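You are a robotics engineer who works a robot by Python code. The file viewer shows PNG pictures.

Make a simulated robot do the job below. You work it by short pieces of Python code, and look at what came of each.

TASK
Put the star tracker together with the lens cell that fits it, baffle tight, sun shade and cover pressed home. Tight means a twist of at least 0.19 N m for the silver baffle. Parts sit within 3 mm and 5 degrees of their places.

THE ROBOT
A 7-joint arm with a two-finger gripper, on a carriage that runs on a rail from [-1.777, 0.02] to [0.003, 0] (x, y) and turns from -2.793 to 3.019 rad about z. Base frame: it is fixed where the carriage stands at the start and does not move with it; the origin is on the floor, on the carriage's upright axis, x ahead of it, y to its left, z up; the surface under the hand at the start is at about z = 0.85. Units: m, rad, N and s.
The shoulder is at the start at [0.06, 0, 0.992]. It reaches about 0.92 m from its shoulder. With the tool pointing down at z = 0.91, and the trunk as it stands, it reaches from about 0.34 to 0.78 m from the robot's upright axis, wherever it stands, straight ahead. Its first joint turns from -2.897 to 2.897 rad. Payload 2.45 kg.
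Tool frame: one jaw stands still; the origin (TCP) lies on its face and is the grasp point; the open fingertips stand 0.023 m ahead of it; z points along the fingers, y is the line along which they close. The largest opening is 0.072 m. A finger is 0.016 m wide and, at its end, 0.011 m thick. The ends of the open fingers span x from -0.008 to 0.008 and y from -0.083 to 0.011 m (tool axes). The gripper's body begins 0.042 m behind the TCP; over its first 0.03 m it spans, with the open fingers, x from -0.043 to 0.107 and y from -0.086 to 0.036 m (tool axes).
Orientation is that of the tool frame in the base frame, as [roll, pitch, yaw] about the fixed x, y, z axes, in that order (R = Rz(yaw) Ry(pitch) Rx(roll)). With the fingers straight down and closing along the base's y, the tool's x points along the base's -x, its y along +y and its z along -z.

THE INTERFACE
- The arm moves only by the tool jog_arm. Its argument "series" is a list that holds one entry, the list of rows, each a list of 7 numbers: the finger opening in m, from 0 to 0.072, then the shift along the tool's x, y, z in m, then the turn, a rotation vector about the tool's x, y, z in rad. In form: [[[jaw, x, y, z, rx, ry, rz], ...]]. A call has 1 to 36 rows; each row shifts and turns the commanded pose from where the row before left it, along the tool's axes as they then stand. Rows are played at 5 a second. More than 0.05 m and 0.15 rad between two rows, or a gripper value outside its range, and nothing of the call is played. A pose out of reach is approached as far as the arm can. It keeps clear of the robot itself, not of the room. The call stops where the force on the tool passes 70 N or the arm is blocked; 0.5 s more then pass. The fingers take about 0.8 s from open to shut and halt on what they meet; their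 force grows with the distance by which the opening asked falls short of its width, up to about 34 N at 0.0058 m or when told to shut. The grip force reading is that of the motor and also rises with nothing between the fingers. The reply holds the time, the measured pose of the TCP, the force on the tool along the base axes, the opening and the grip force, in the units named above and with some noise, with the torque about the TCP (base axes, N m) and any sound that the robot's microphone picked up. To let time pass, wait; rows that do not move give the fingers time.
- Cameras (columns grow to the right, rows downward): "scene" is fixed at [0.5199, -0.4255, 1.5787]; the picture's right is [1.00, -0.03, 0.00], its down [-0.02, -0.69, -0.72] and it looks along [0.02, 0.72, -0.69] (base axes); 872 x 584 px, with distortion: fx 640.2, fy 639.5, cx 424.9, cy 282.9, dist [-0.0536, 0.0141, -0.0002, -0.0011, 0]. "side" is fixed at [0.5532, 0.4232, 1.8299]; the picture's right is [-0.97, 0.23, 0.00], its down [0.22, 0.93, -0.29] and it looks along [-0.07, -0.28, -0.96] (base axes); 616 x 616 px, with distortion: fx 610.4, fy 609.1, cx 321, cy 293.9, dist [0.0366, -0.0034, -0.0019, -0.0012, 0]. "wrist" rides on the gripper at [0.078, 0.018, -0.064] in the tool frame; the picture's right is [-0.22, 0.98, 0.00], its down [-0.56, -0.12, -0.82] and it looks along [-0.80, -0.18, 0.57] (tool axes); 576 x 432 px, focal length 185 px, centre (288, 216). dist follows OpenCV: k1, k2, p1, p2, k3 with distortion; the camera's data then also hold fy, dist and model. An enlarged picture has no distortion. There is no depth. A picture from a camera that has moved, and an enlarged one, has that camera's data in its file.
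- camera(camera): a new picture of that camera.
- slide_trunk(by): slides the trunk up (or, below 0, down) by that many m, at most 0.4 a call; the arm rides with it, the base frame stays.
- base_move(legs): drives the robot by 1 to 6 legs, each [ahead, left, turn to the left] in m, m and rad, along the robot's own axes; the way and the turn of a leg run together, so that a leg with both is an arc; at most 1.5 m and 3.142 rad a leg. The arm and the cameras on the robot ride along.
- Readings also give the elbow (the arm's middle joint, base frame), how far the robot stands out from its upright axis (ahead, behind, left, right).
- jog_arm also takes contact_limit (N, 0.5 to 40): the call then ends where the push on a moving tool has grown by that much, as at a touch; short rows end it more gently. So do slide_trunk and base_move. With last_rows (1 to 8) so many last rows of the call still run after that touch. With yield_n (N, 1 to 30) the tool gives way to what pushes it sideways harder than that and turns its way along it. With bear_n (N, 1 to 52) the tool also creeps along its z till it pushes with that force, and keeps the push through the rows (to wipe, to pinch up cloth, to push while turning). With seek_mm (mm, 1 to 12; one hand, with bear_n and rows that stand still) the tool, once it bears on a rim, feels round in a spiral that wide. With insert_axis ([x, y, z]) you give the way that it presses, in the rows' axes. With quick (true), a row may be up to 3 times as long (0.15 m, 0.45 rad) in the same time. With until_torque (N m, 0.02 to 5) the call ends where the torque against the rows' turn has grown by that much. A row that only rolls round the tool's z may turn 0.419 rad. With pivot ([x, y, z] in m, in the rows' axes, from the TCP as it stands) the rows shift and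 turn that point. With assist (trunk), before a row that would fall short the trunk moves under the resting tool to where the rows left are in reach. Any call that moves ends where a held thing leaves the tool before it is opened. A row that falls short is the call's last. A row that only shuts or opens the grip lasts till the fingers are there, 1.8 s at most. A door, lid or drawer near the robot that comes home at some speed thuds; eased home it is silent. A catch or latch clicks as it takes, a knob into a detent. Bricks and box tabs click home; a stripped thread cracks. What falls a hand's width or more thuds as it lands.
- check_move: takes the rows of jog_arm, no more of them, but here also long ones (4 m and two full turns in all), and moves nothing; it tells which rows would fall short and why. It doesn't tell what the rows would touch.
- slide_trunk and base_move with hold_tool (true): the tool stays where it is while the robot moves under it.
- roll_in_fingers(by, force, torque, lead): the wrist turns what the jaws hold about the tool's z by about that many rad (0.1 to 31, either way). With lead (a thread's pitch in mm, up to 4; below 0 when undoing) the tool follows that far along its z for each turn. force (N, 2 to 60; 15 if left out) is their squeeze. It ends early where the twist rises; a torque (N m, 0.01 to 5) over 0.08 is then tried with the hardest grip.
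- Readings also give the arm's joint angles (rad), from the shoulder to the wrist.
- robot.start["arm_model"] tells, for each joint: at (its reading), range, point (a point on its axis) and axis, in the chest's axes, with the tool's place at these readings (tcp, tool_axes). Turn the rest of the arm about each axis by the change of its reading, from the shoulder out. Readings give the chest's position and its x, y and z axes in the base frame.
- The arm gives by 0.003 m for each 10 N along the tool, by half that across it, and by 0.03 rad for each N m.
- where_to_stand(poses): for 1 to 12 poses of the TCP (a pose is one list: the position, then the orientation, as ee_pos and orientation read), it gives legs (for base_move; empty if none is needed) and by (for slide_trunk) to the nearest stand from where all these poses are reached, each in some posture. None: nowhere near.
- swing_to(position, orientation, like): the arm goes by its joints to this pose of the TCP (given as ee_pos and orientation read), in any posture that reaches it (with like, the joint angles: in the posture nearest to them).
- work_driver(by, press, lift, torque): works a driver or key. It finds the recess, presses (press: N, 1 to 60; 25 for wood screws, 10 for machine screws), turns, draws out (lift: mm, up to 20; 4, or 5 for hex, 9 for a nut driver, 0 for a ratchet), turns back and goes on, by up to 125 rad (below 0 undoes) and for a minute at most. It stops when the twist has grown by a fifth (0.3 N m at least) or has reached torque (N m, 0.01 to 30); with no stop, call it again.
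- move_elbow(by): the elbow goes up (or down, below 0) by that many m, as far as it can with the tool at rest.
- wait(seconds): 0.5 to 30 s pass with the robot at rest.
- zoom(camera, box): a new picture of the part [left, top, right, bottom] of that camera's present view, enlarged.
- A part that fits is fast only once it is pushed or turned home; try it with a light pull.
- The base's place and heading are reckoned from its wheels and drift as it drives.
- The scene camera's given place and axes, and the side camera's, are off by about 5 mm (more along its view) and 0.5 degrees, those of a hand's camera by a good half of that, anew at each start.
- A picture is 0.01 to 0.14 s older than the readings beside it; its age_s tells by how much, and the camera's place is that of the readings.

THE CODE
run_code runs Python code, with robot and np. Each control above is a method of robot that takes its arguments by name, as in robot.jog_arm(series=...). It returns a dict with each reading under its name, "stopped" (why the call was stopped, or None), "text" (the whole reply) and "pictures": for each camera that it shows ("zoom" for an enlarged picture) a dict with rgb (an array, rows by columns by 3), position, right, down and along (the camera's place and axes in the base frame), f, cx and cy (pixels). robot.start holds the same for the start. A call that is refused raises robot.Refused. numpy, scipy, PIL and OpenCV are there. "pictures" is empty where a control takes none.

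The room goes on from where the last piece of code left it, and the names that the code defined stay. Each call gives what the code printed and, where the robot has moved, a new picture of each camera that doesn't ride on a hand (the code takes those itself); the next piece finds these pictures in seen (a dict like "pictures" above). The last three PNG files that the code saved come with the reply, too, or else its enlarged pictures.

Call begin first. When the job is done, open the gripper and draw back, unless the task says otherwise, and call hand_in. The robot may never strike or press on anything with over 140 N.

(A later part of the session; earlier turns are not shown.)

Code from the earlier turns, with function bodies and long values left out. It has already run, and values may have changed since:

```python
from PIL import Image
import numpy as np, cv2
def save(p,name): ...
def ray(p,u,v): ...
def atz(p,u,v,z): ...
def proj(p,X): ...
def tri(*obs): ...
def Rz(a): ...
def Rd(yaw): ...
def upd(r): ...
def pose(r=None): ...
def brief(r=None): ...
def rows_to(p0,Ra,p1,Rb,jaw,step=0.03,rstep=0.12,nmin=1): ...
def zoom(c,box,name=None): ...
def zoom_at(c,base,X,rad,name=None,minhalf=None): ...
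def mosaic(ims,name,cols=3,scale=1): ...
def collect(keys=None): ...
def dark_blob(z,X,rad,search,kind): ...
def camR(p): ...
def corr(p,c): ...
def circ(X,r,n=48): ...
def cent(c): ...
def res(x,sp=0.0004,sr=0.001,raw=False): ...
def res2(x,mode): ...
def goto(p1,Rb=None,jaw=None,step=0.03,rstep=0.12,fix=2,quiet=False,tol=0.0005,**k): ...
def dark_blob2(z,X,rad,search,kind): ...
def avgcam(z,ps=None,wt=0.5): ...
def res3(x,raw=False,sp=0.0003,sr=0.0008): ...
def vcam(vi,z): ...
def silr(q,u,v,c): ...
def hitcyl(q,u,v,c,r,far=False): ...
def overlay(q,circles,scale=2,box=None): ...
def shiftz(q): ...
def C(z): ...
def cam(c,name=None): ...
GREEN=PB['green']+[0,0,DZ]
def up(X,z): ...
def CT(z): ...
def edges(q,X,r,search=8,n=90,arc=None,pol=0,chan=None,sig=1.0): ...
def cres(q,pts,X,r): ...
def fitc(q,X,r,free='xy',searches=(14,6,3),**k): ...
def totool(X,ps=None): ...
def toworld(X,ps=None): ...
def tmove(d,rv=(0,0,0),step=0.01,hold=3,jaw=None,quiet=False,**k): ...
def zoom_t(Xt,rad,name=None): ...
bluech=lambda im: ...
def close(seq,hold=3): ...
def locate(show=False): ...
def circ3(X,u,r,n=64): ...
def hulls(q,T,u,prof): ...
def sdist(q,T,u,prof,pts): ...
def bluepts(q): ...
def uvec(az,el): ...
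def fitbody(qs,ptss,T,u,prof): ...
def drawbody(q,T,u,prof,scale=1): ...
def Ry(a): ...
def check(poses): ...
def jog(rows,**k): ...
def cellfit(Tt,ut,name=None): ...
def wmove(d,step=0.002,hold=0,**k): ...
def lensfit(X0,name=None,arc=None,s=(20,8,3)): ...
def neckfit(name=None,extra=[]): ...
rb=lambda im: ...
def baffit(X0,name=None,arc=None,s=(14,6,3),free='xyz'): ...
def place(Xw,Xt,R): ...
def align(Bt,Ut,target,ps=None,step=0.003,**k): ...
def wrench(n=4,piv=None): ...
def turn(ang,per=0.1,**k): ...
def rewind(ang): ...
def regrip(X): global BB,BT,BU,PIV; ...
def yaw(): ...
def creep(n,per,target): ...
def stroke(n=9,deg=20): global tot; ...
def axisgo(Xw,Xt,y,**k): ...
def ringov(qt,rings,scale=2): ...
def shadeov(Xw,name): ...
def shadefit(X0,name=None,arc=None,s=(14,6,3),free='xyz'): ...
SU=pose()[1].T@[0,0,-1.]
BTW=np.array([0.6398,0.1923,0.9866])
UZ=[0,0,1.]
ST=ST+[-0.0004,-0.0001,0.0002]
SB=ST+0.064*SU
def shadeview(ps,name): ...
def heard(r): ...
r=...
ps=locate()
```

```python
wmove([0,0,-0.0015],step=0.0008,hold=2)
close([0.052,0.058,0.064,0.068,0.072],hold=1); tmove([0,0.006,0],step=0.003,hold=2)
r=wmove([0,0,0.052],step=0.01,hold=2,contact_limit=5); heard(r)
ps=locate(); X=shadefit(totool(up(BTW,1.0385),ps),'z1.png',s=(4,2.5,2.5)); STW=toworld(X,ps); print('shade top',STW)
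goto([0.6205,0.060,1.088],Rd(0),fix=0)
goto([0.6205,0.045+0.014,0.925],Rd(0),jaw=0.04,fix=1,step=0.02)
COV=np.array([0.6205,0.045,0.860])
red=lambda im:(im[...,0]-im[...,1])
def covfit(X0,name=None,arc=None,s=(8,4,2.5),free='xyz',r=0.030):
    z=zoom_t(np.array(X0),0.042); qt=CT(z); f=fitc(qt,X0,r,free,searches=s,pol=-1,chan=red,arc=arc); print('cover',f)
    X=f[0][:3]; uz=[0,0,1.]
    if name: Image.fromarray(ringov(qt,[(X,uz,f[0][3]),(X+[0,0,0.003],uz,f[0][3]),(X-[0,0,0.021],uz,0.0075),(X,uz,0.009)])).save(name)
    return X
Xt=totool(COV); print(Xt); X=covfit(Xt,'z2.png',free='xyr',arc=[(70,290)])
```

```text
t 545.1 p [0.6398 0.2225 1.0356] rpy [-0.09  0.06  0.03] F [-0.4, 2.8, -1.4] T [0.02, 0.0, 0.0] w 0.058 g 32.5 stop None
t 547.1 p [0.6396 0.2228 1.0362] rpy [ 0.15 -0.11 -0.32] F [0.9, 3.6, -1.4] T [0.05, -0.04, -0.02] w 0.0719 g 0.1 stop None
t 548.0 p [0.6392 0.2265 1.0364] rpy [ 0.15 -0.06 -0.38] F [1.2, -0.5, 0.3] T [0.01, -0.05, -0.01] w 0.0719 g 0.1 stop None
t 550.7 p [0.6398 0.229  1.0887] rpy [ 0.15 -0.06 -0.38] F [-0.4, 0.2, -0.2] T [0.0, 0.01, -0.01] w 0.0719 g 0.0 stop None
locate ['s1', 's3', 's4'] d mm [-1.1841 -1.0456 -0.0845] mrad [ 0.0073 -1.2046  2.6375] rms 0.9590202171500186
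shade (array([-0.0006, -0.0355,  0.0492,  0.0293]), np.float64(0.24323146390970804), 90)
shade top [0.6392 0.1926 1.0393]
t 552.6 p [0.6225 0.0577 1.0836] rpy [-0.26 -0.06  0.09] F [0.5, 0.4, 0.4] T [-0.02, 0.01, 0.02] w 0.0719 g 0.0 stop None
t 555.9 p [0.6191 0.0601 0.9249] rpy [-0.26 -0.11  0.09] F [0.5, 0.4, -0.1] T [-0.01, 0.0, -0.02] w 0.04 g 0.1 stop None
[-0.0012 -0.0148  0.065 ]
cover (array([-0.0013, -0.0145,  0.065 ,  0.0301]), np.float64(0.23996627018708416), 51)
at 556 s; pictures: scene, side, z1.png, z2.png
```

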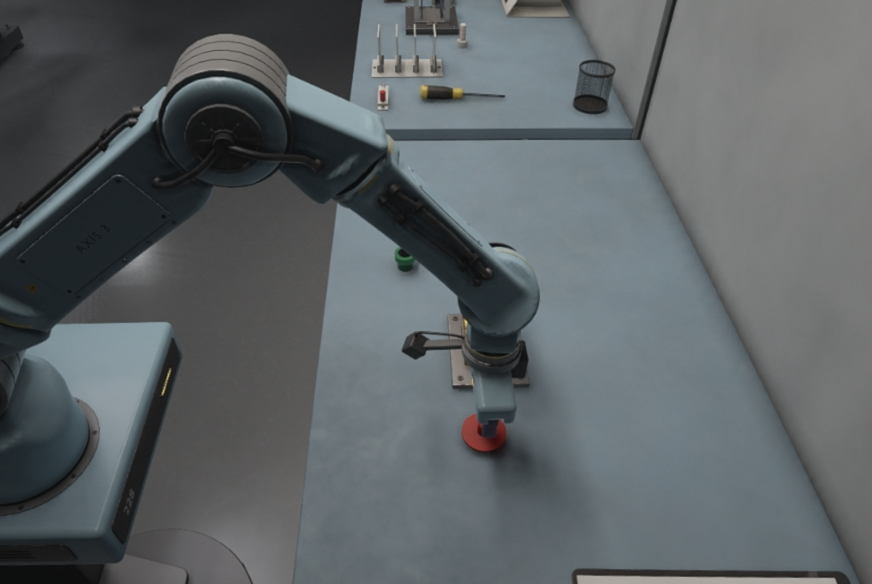

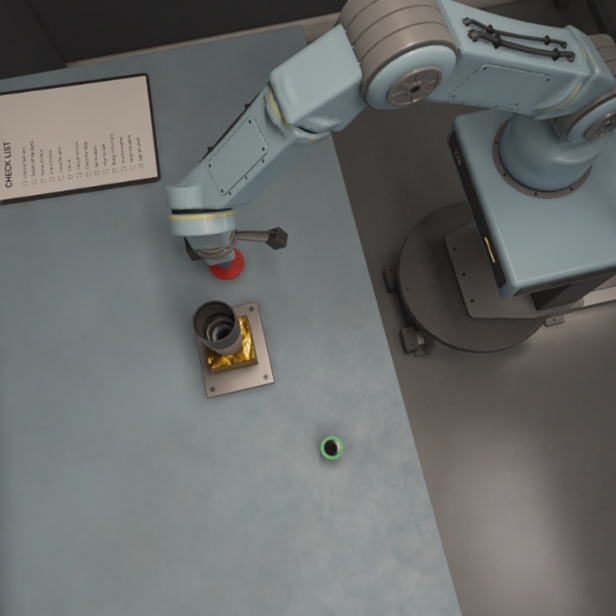

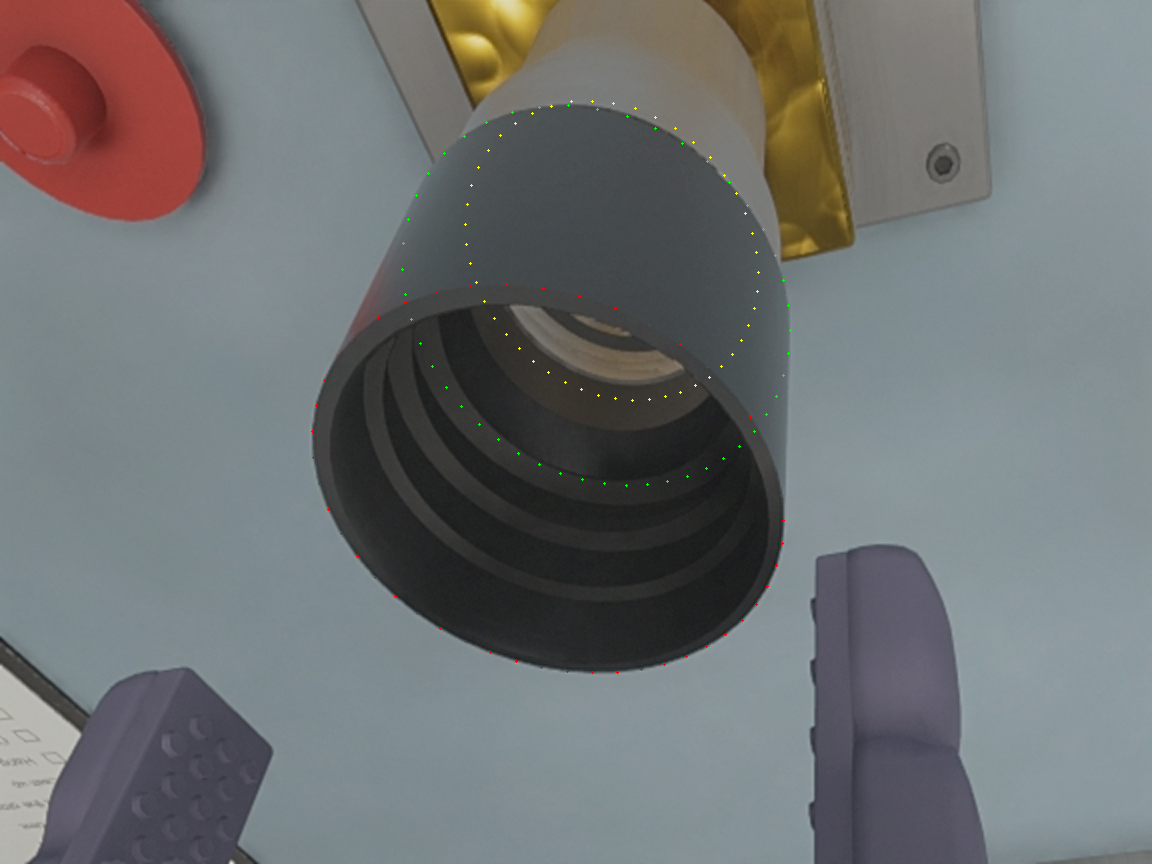

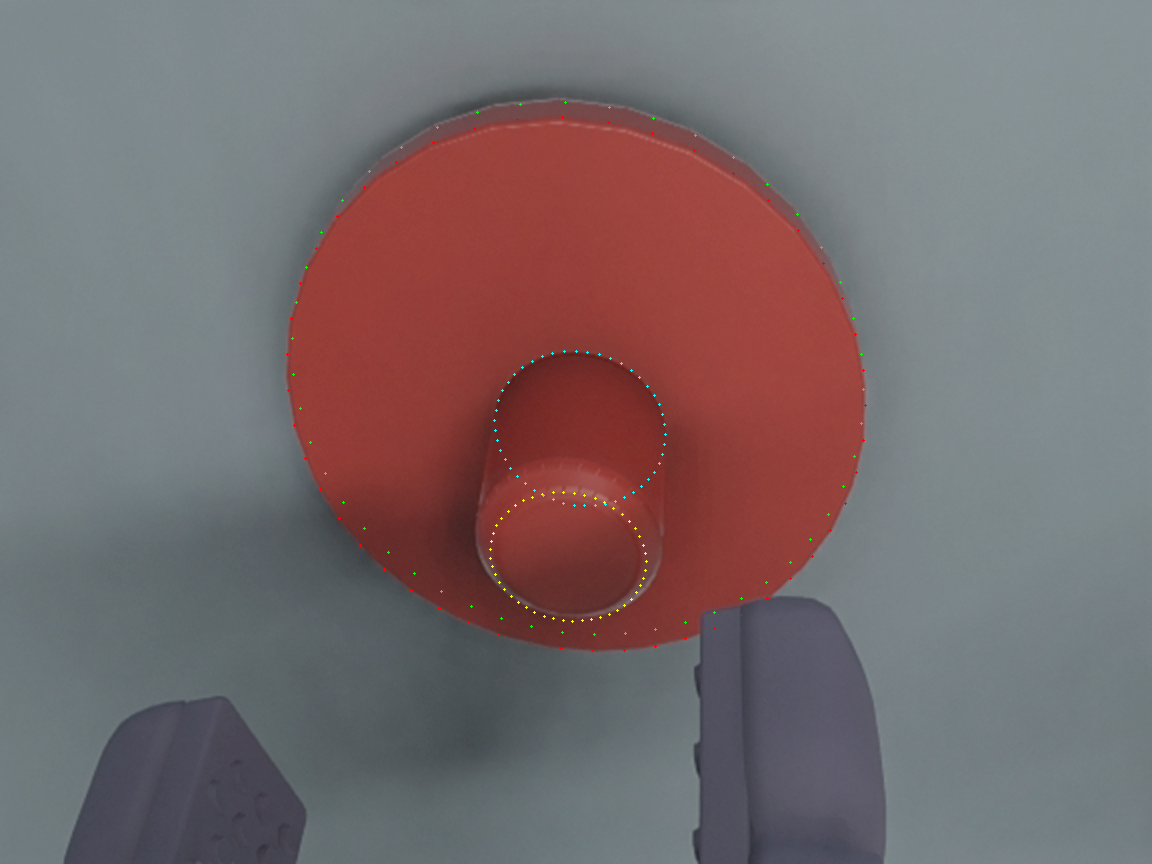

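```python
zs=zoom('side',[165,270,268,373]); qs=C(zs)
f=fitc(qs,[0.6398,0.1923,1.0387],0.0293,'xy',searches=(4,2.5),arc=[(150,30)]); print('shade top from side cam',f)
p,R=pose(); rv=np.cross([0,0,1.],R.T@[0,0,-1.])
tmove([X[0],X[1]+0.0125,X[2]-0.027],rv=rv*0.8,contact_limit=4)
X=covfit(np.array([0,-0.0125,0.027]),'z1.png',arc=[(130,235),(270,60)],s=(10,4,2.5)); print(totool(COV))
```

```text
shade top from side cam (array([0.6393, 0.192 , 1.0387, 0.0293]), np.float64(0.3515137563284404), 56)
t 558.1 p [0.6222 0.0586 0.887 ] rpy [ 0.15 -0.06  0.03] F [0.1, -0.4, 0.9] T [0.01, -0.02, -0.01] w 0.04 g 0.1 stop None
cover (array([ 0.0007, -0.0129,  0.0264,  0.03  ]), np.float64(0.2560768995575583), 47)
[ 0.0017 -0.0137  0.027 ]
at 558 s; pictures: scene, side, z1.png
```

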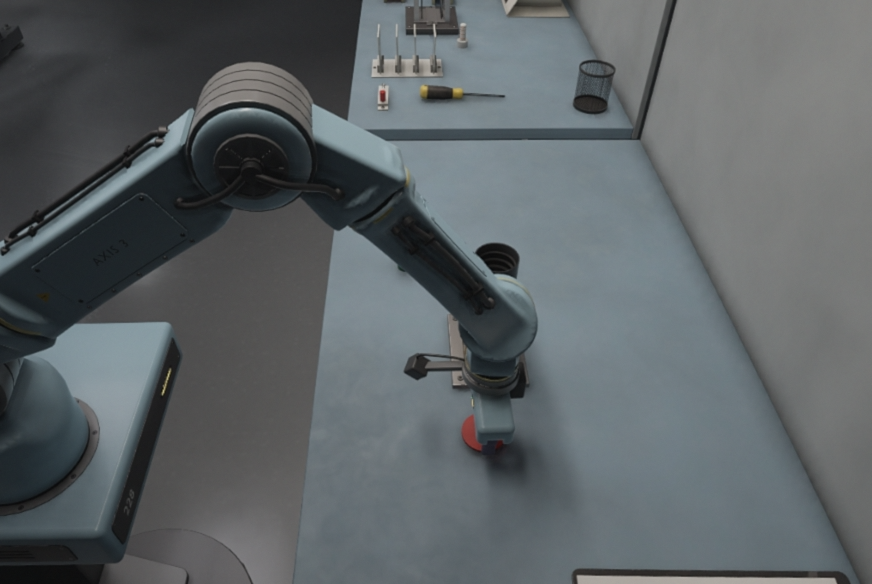

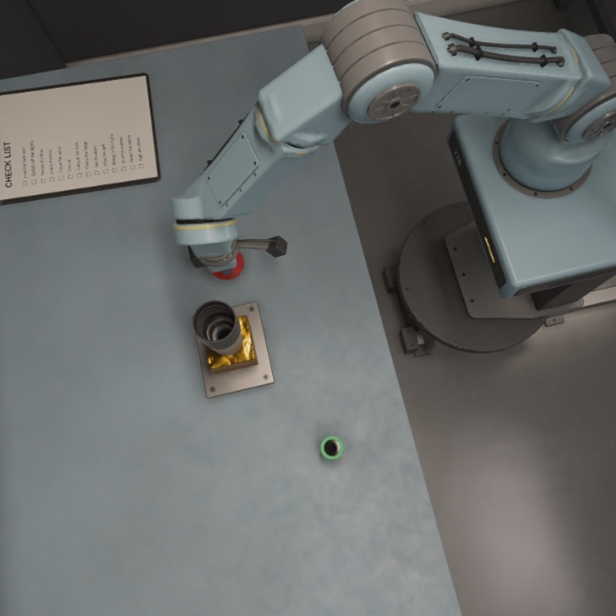

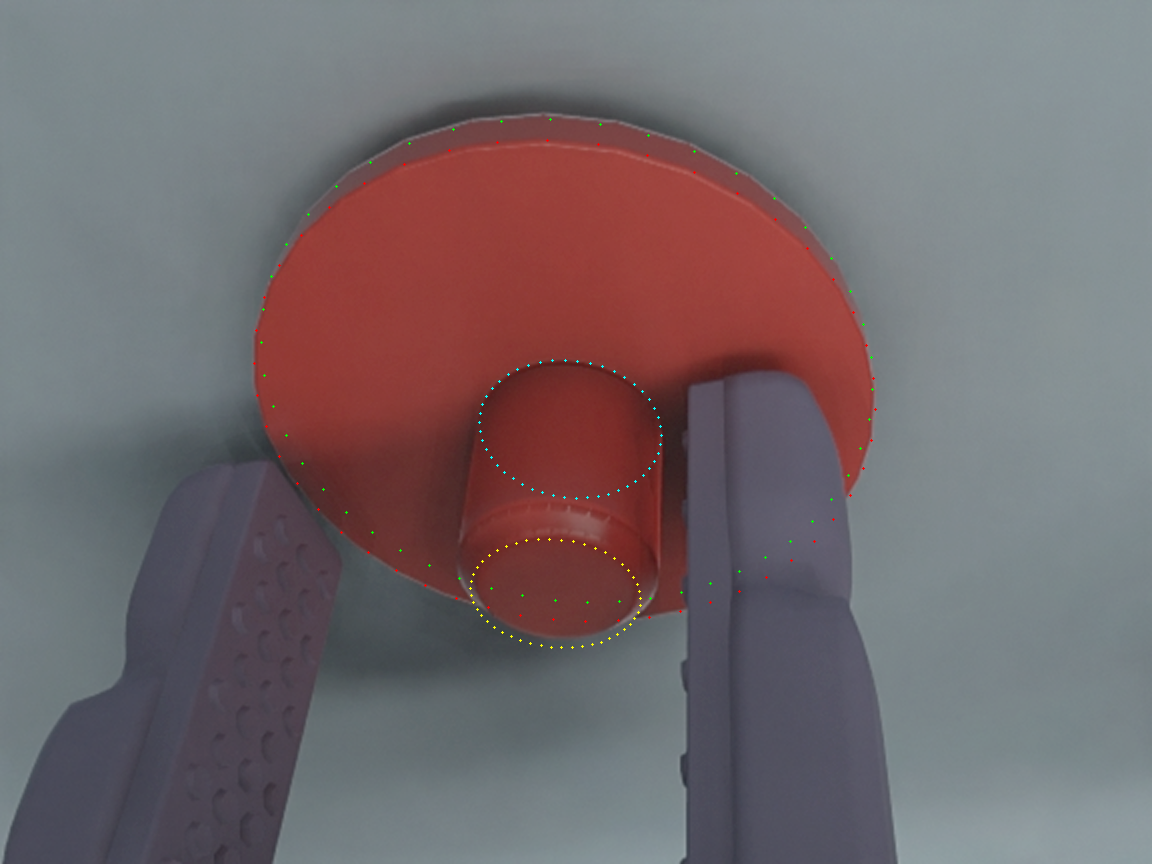

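```python
tmove([X[0]*0.8,X[1]+0.0095,X[2]-0.025],step=0.003)
X=covfit(np.array([0,-0.0095,0.025]),arc=[(130,235),(270,60)],s=(10,4,2.5))
close([0.034,0.028,0.023,0.019,0.015,0.0])
CU=pose()[1].T@[0,0,-1.]; print('axis at grip',CU)
tmove([0,0,-0.015],step=0.004)
CTt=covfit(X+[0,0.0005,0],'z1.png',arc=[(140,215),(280,60)],s=(8,4,2.5))
STW=np.array([0.6396,0.1922,1.0388])
goto(place([0.630,0.09,1.06],CTt,Rd(0)),Rd(0),step=0.008,fix=0)
goto(place([0.6396,0.1922,1.06],CTt,Rd(0)),Rd(0),step=0.008,fix=0)
X=covfit(CTt,arc=[(140,215),(280,60)],s=(4,2.5))
ps=locate(); print('cover top',toworld(CTt,ps),'axis',ps[1]@CU)
def coverview(ps):
    St=totool(STW,ps); uz=ps[1].T@[0,0,1.]
    z=zoom_t(St,0.048); qt=CT(z)
    Image.fromarray(ringov(qt,[(St,uz,0.0293),(St-0.046*uz,uz,0.0293),(CTt,CU,0.030),(CTt+0.004*CU,CU,0.030)])).save('z2.png')
    za=zoom('scene',[422,200,568,298]); qa=C(za)
    Image.fromarray(ringov(qa,[(STW,UZ,0.0293),(STW-[0,0,0.046],UZ,0.0293),(toworld(CTt,ps),UZ,0.03)])[:,400:1400]).save('z3.png')
coverview(ps)
```

```text
t 559.2 p [0.6209 0.055  0.8856] rpy [ 0.15 -0.06  0.03] F [0.2, -0.3, 1.0] T [-0.02, 0.01, 0.0] w 0.04 g 0.1 stop None
cover (array([-0.0002, -0.0094,  0.0249,  0.03  ]), np.float64(0.24308862827955197), 45)
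t 562.0 p [0.6216 0.0546 0.8859] rpy [ 0.15 -0.06  0.03] F [-0.4, 0.0, 0.4] T [0.01, 0.02, 0.01] w 0.0165 g 33.8 stop None
axis at grip [ 0.001  -0.0026  1.    ]
t 563.5 p [0.6204 0.0552 0.9007] rpy [ 0.15 -0.06  0.03] F [0.0, 0.6, -1.0] T [0.01, 0.02, 0.0] w 0.0165 g 33.6 stop None
cover (array([-0.0002, -0.0084,  0.0249,  0.03  ]), np.float64(0.3075451211653605), 37)
t 569.0 p [0.628  0.0962 1.0874] rpy [-0.15 -0.06  0.09] F [0.1, -0.5, -1.2] T [-0.01, -0.01, 0.01] w 0.0165 g 33.4 stop None
t 572.5 p [0.6393 0.2026 1.0816] rpy [ 0.38 -0.06 -0.03] F [-0.6, 0.3, -0.3] T [0.03, 0.03, 0.01] w 0.0165 g 33.8 stop None
cover (array([-0.0002, -0.0085,  0.0251,  0.03  ]), np.float64(0.2655459989028788), 37)
locate ['s1', 's4'] d mm [ 0.4388 -1.1186  0.5713] mrad [-1.6538 -0.5385  0.3647] rms 0.05185168707487489
cover top [0.64   0.1932 1.0572] axis [ 0.0005  0.0023 -1.    ]
at 573 s; pictures: scene, side, z1.png, z2.png, z3.png
```

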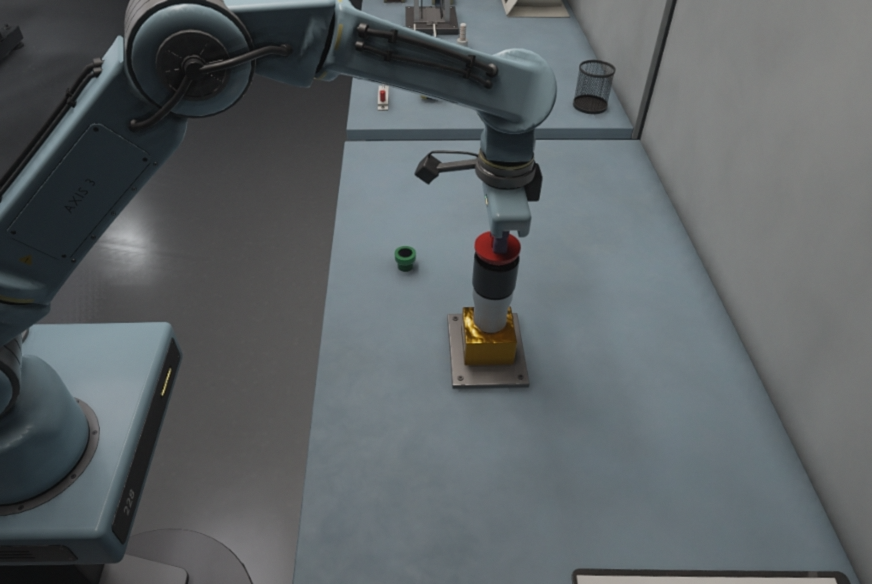

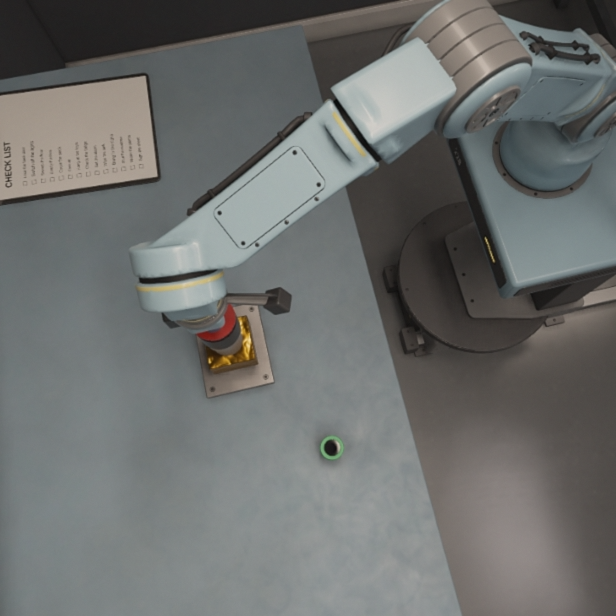

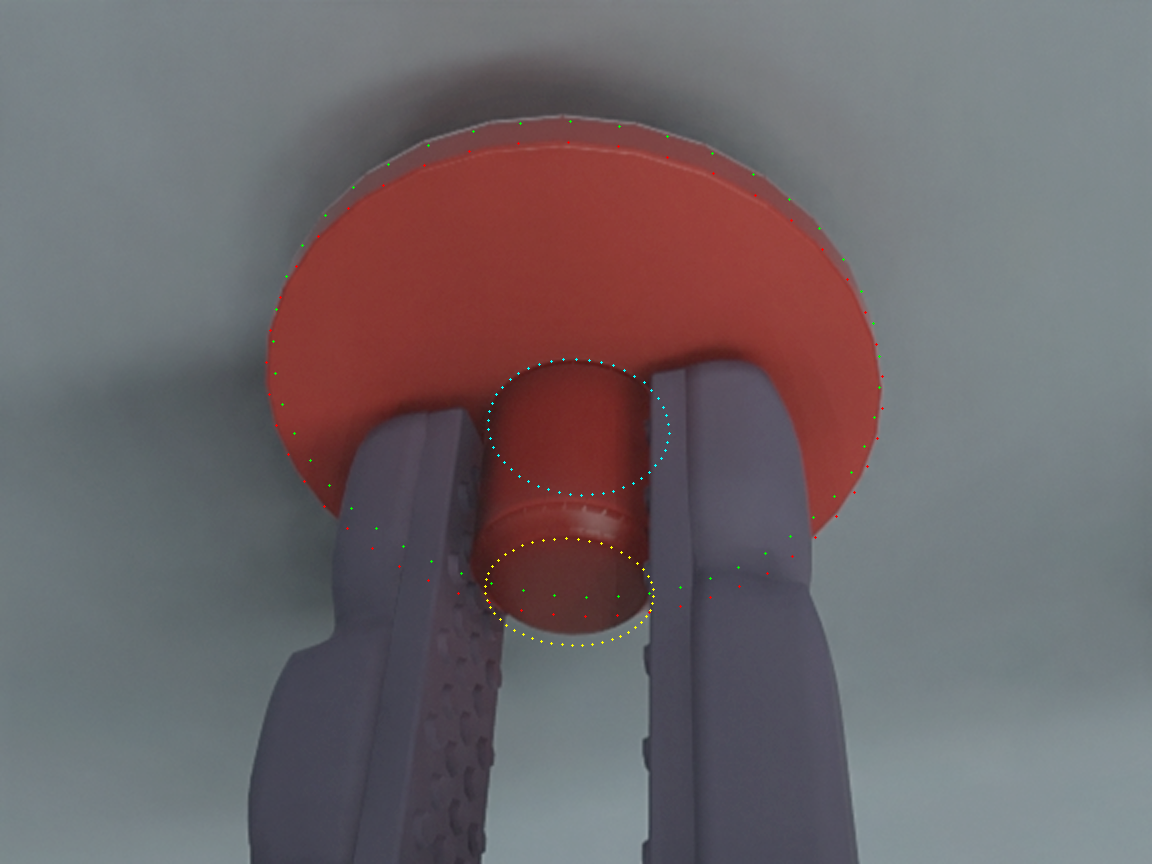

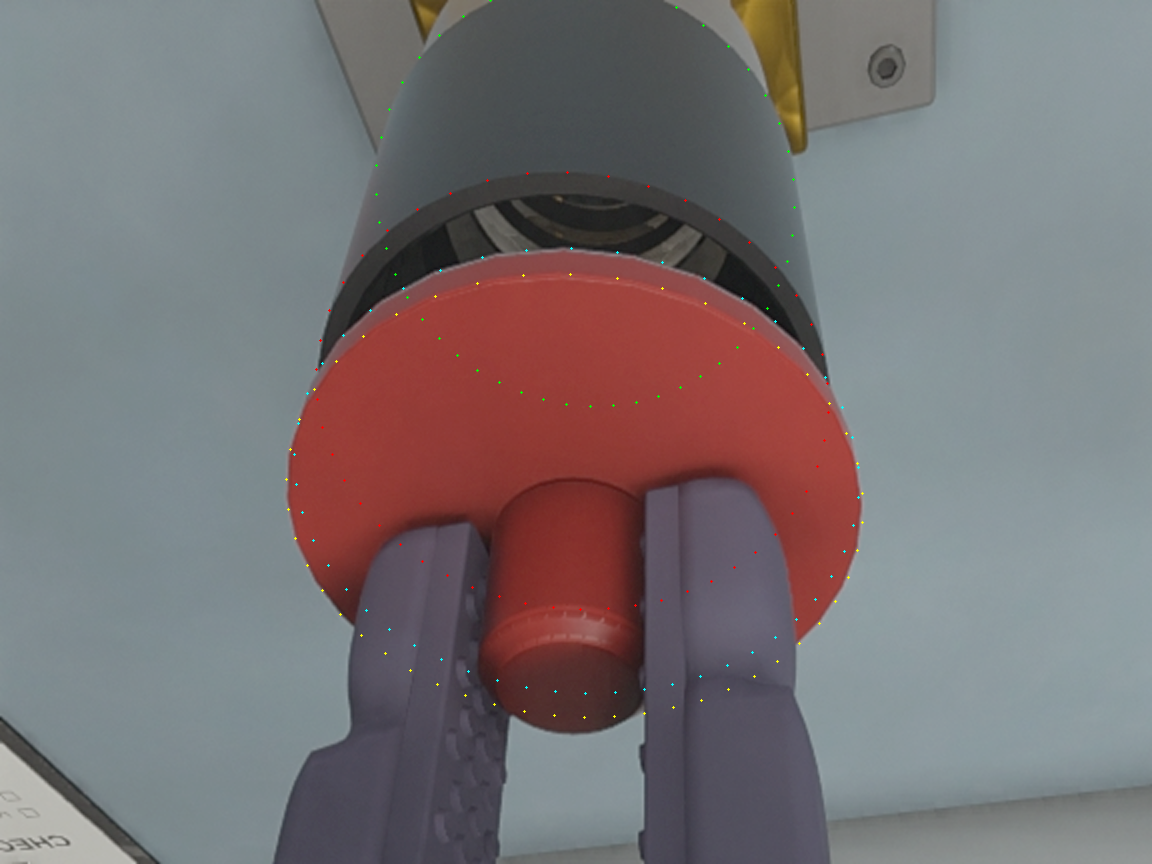

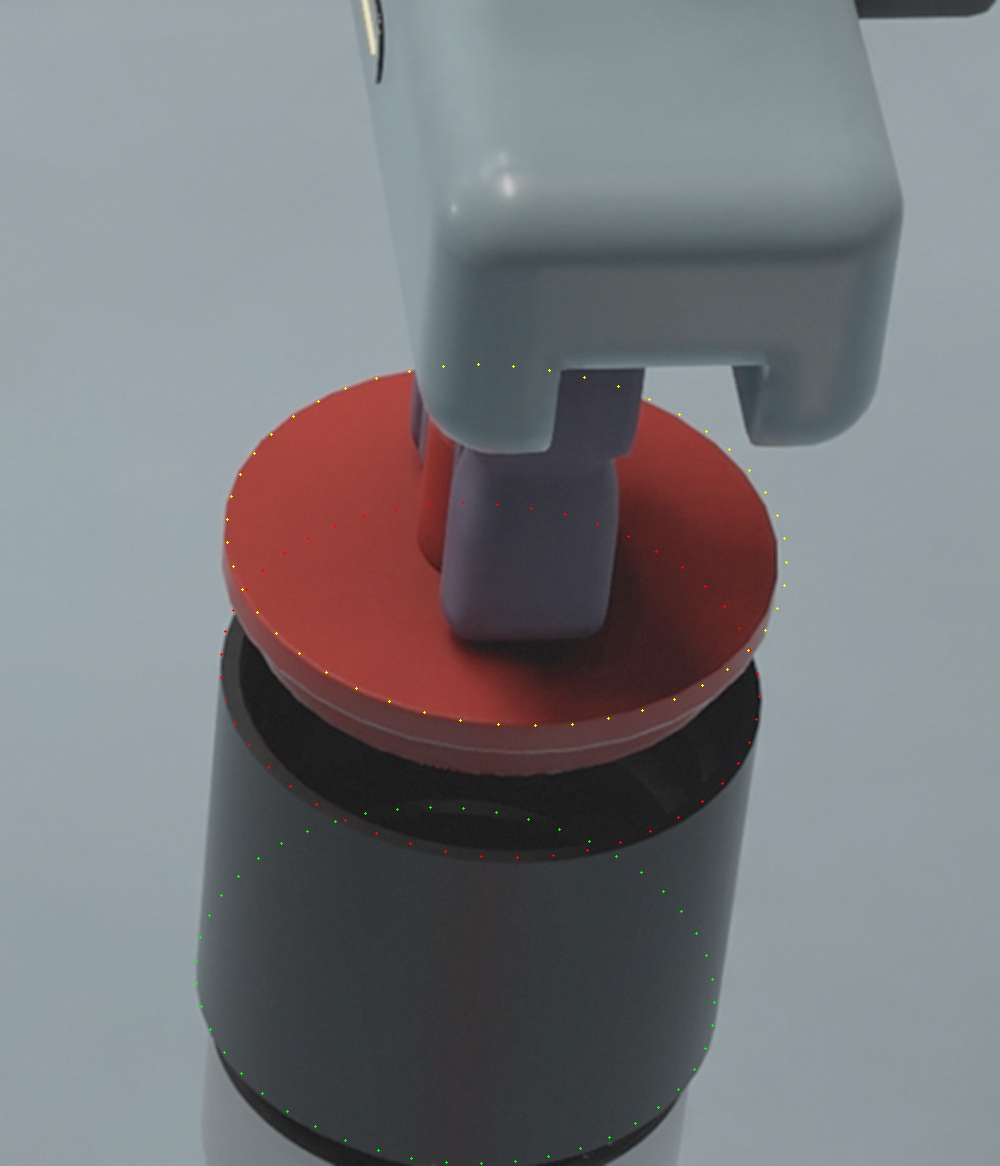

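```python
STW=np.array([0.6398,0.1922,1.0388]); CTt=np.array([-0.0002,-0.0085,0.025])
align(CTt,CU,up(STW,1.052),ps)
ps=locate(); c=toworld(CTt,ps); print('cover top',c,'axis',ps[1]@CU)
d=STW-c
r=wmove([d[0],d[1],-0.001],step=0.001,hold=2,contact_limit=6)
ps=locate(); c=toworld(CTt,ps); print('cover top',c,'axis',ps[1]@CU)
if np.hypot(*(STW-c)[:2])<0.0008:
    r=wmove([0,0,-0.013],step=0.0006,hold=2,contact_limit=7); heard(r)
    ps=locate(); c=toworld(CTt,ps); print('cover top',c,'axis',ps[1]@CU)
coverview(ps)
```

```text
at [0.64   0.1931 1.0571] axis [ 0.0005  0.0023 -1.    ] move [ 0.0002 -0.0009  0.0051] [ 0.0023  0.0005 -0.    ]
t 573.6 p [0.6394 0.2024 1.0772] rpy [-0.32 -0.06 -0.03] F [0.2, 0.4, -0.3] T [0.01, 0.0, 0.0] w 0.0165 g 33.1 stop None
locate ['s1', 's4'] d mm [ 0.4788 -0.2936  0.7311] mrad [-0.4237 -0.6569  0.3009] rms 0.06648940642972473
cover top [0.6401 0.1935 1.053 ] axis [ 0.0007 -0.0086 -1.    ]
t 574.6 p [0.6401 0.2013 1.0781] rpy [-0.32 -0.06 -0.03] F [-0.2, -0.3, -0.9] T [-0.03, 0.02, 0.02] w 0.0165 g 33.7 stop None
locate ['s1', 's4'] d mm [-0.0635 -0.2013 -0.0597] mrad [-0.2847  0.0981 -0.0486] rms 0.010210455245822763
cover top [0.6403 0.1925 1.0531] axis [-0.0001 -0.0085 -1.    ]
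t 579.9 p [0.6408 0.2012 1.0667] rpy [ 0.03  0.   -0.03] F [-3.3, -0.3, -0.1] T [0.01, 0.0, -0.02] w 0.0165 g 34.2 stop stopped in row 24: the force on the tool changed by as much as was asked; the commanded pose now lies on the row's line, as far along as the tool got
['heard: snap']
locate ['s1', 's4'] d mm [-0.4353 -0.4214  0.1353] mrad [-0.6065  0.603   0.1118] rms 0.02388239638133238
cover top [0.6405 0.1923 1.0418] axis [-0.0016 -0.0026 -1.    ]
at 580 s; pictures: scene, side, z2.png, z3.png
```

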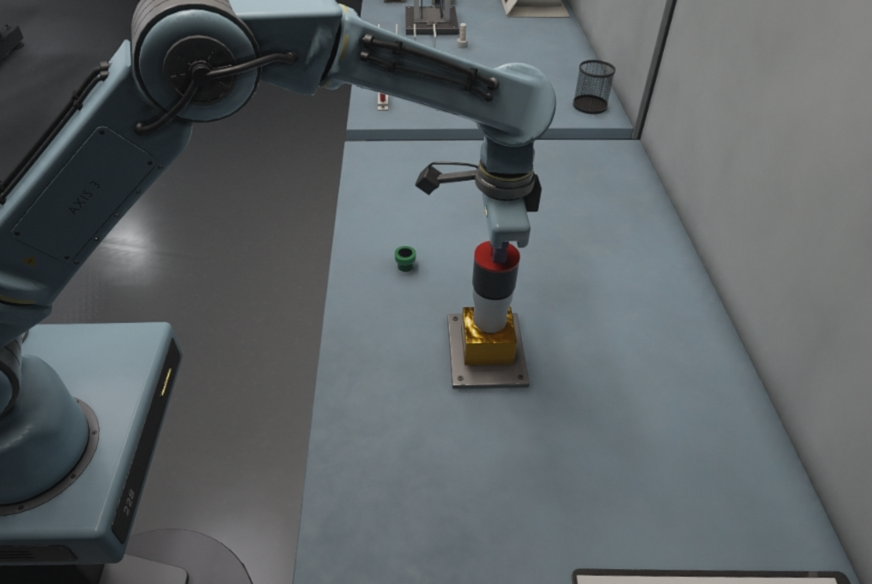

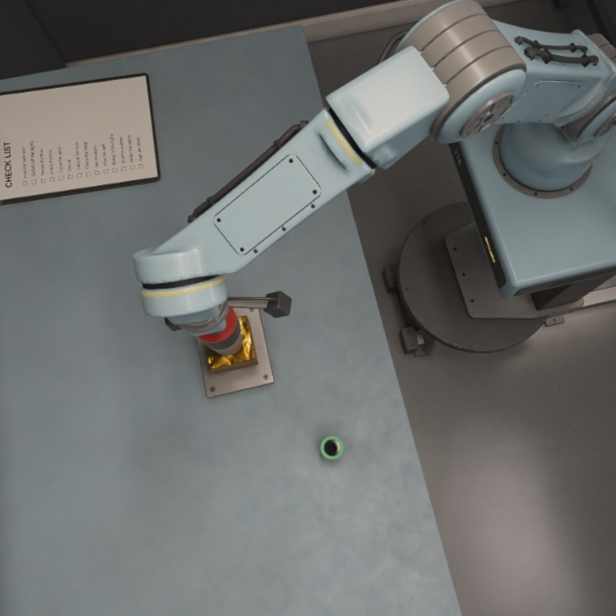

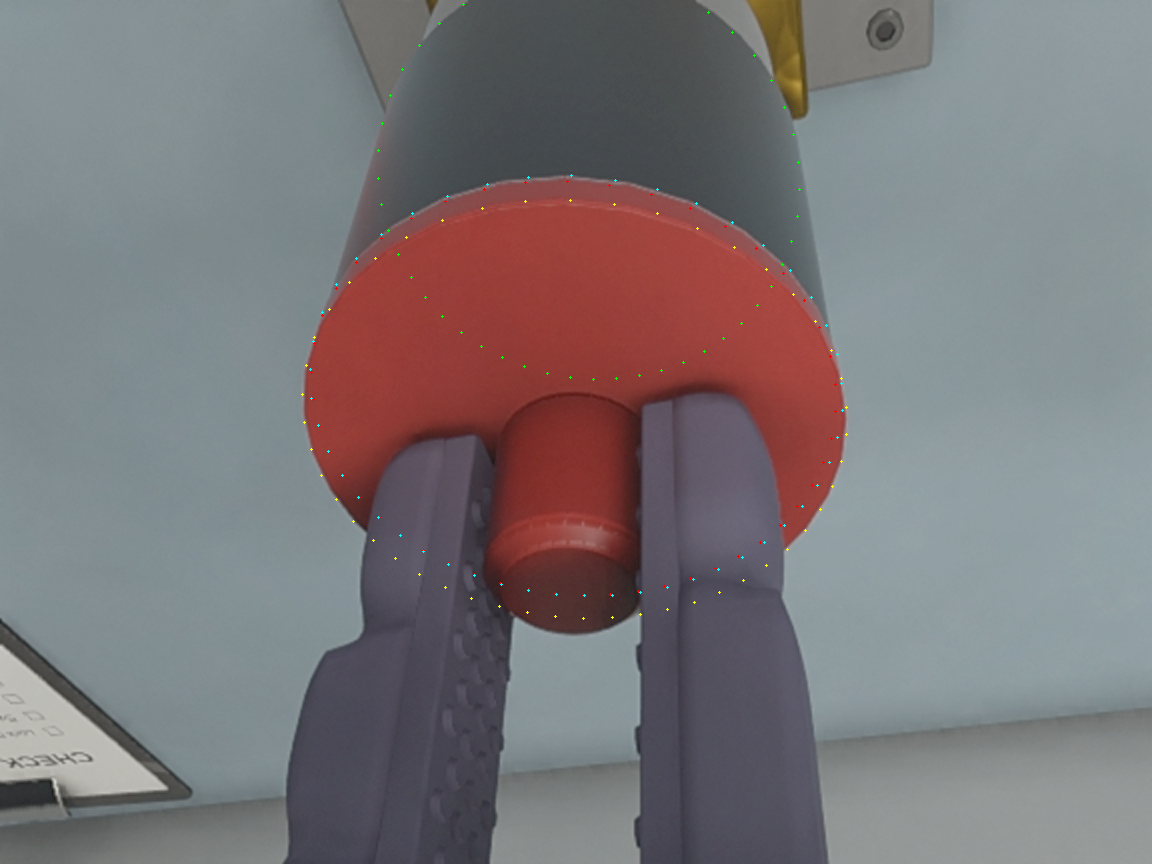

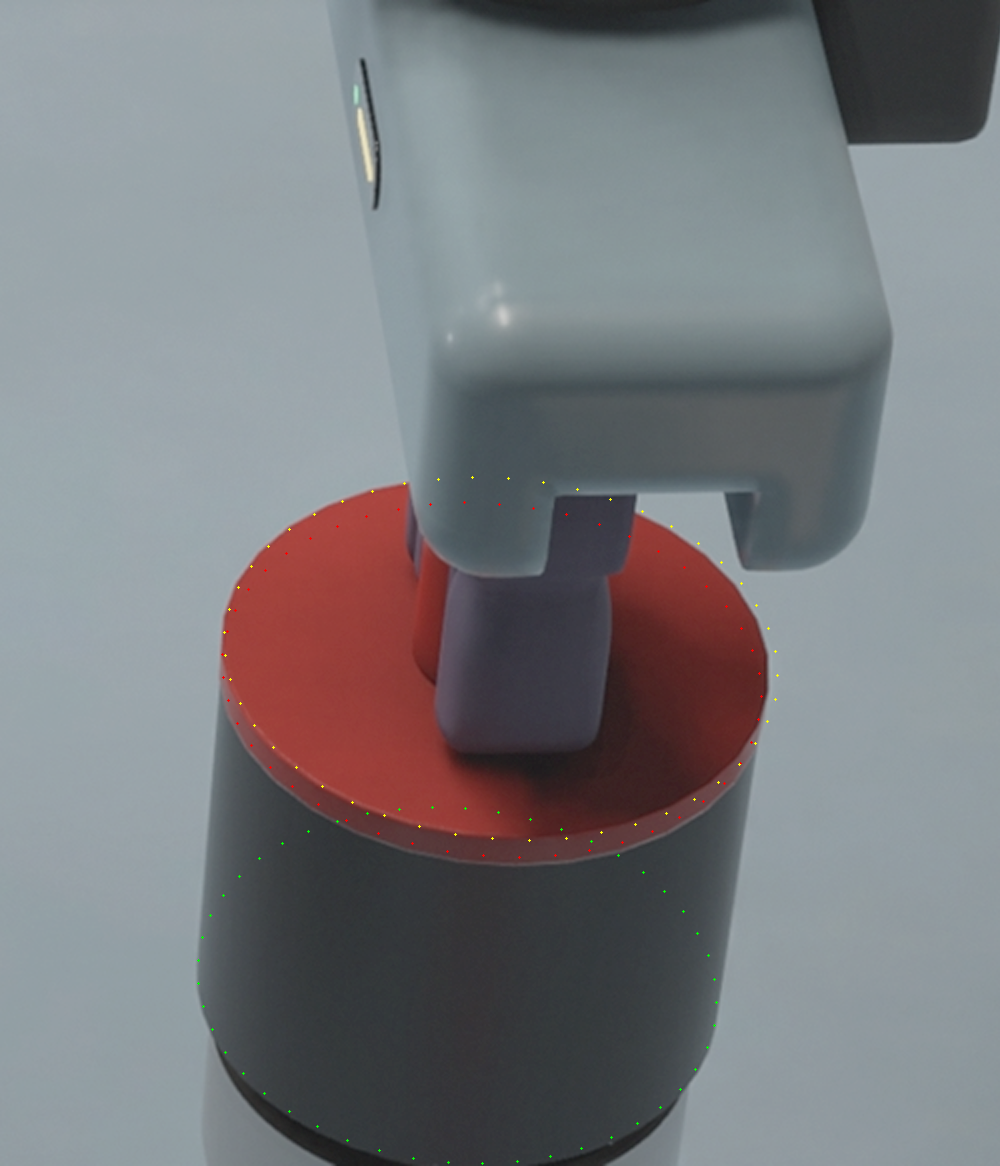

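```python
wmove([-0.0004,0,0],hold=1,quiet=True)
for i in range(9):
    r=wmove([0,0,-0.001],step=0.0005,hold=3,quiet=True); heard(r); print(r['ee_pos'],r['mean force'])
    if r['mean force'][2]>13: break
for i in range(18):
    r=wmove([0,0,0.0012 if r['mean force'][2]>5 else 0.0005],step=0.0006,hold=3,quiet=True); heard(r); print(r['ee_pos'],r['mean force'])
    if r['mean force'][2]<-2.0: break
r=wmove([0,0,-0.002],step=0.0007,hold=3); heard(r)
r=close([0.014,0.020,0.026,0.033,0.04],hold=1); heard(r)
r=tmove([0,0.007,0],step=0.003,hold=1); heard(r)
r=wmove([0,0,0.05],step=0.008,hold=2,contact_limit=5); heard(r)
```

```text
[0.6408, 0.2011, 1.0667] [-2.69, 2.17, 3.93]
[0.6408, 0.2012, 1.0667] [-3.45, 0.92, 4.27]
[0.6407, 0.2012, 1.0667] [-0.93, 0.71, 5.96]
[0.6406, 0.2012, 1.0667] [0.22, 1.0, 8.17]
[0.6406, 0.2012, 1.0667] [-0.32, 1.21, 10.02]
[0.6406, 0.2013, 1.0667] [-0.46, -0.84, 11.99]
[0.6406, 0.2012, 1.0667] [0.12, 1.02, 16.0]
[0.6406, 0.2012, 1.0667] [-0.15, 1.03, 10.24]
[0.6406, 0.2012, 1.0667] [-0.11, 1.26, 9.92]
[0.6406, 0.2012, 1.0667] [-0.59, 0.97, 8.02]
[0.6407, 0.2012, 1.0667] [-0.15, 1.27, 4.26]
[0.6407, 0.2012, 1.0667] [-0.68, 0.81, 4.03]
[0.6407, 0.2012, 1.0667] [-0.44, 0.74, 2.16]
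[0.6407, 0.2012, 1.0667] [-0.06, 0.88, 2.81]
[0.6407, 0.2012, 1.0667] [0.07, 0.92, 0.16]
[0.6407, 0.2014, 1.0667] [-0.99, -2.04, -0.34]
[0.6408, 0.2014, 1.0667] [-3.17, -2.84, -2.21]
t 599.8 p [0.6407 0.2013 1.0667] rpy [-0.09 -0.06  0.03] F [-0.4, -1.1, 3.3] T [-0.05, 0.02, -0.02] w 0.0165 g 33.8 stop None
t 601.6 p [0.6402 0.2017 1.0658] rpy [-0.09 -0.06  0.09] F [-0.3, 0.2, 0.1] T [-0.03, 0.0, 0.02] w 0.04 g 0.0 stop None
t 602.6 p [0.64   0.2085 1.0658] rpy [-0.09 -0.06  0.09] F [-0.5, -0.9, 1.4] T [0.0, -0.01, 0.05] w 0.04 g 0.1 stop None
t 605.1 p [0.6403 0.208  1.1169] rpy [-0.09 -0.06  0.09] F [0.5, 0.1, 0.3] T [0.0, 0.01, 0.02] w 0.04 g 0.0 stop None
at 605 s; pictures: scene, side
```

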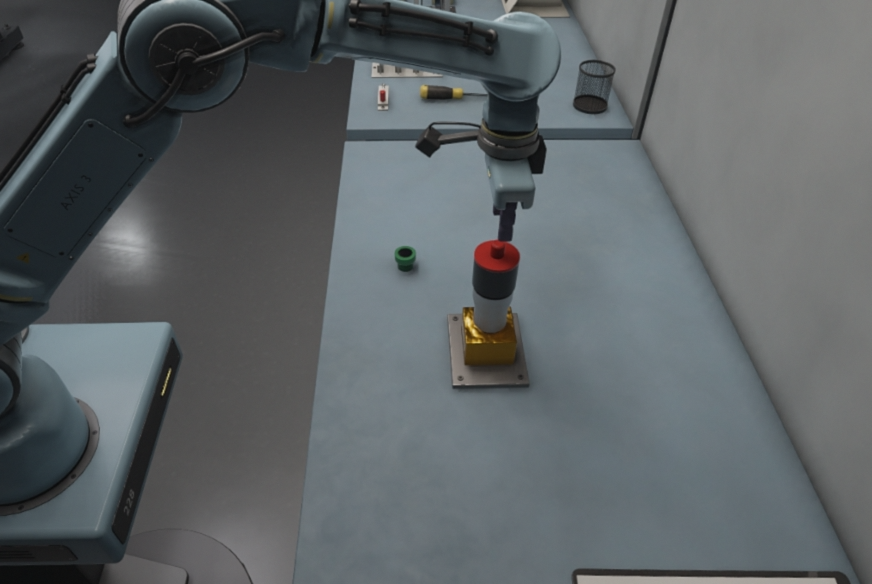

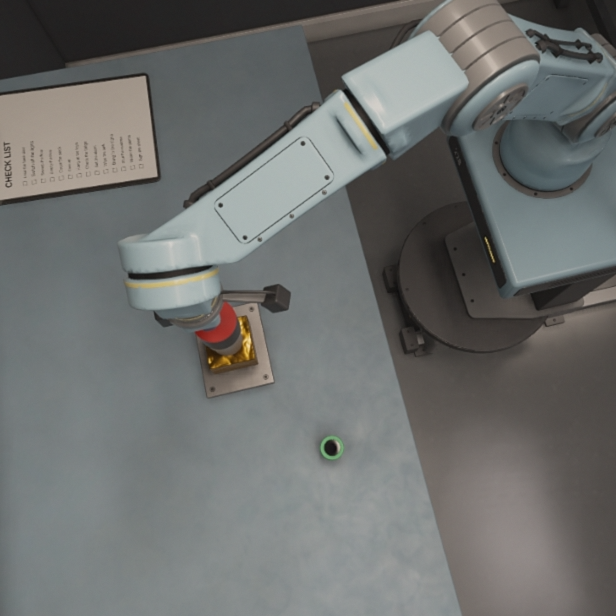

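```python
goto([0.50,0.20,1.14],Rd(0),jaw=0.072,fix=0)
goto([0.50,0.245,1.03],Rd(0)@Ry(-25),fix=0,step=0.02)
z=zoom_t(totool([0.64,0.192,0.985]),0.085); Image.fromarray(ringov(CT(z),[],2)).save('z1.png')
goto([0.44,0.165,1.20],Rd(0),fix=0)
r=upd(robot.wait(seconds=2)); heard(r); brief()
za=zoom('scene',[380,225,620,395],'z2.png')
zs=zoom('side',[160,270,290,400],'z3.png')
zg=robot.zoom(camera='side',box=[300,420,410,530])['pictures']['zoom']; zg=dict(zg); zg['cam']='side'
print('green',fitc(C(zg),GREEN,0.0123,'xy',pol=1,chan=lambda im:im[...,1]),GREEN)
print('cover',fitc(C(zs),[0.64,0.192,1.042],0.030,'xy',pol=-1,chan=red,searches=(6,3)))
```

```text
t 606.8 p [0.5001 0.2006 1.1397] rpy [-0.09 -0.06  0.09] F [0.9, 0.9, -0.7] T [0.02, -0.02, 0.0] w 0.0719 g 0.2 stop None
t 608.8 p [0.5009 0.2431 1.0287] rpy [  0.32 -25.04  -0.09] F [0.4, -0.2, -0.7] T [-0.04, 0.01, 0.01] w 0.0719 g 0.1 stop None
t 610.9 p [0.4389 0.1659 1.1997] rpy [ 0.03  0.23 -0.26] F [-0.5, -0.9, -0.3] T [0.0, 0.0, 0.0] w 0.0719 g 0.1 stop None
t 612.9 p [0.4387 0.1658 1.1998] rpy [ 0.03  0.11 -0.26] F [0.2, 0.2, -0.2] T [0.02, 0.04, 0.01] w 0.0719 g 0.0 stop None
green (array([0.5216, 0.3839, 0.8827, 0.0123]), np.float64(0.28519434488142464), 70) [0.5218 0.3839 0.8827]
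cover (array([0.6392, 0.1922, 1.042 , 0.03  ]), np.float64(0.5109736390998831), 90)
at 613 s; pictures: scene, side, z1.png, z2.png, z3.png
```

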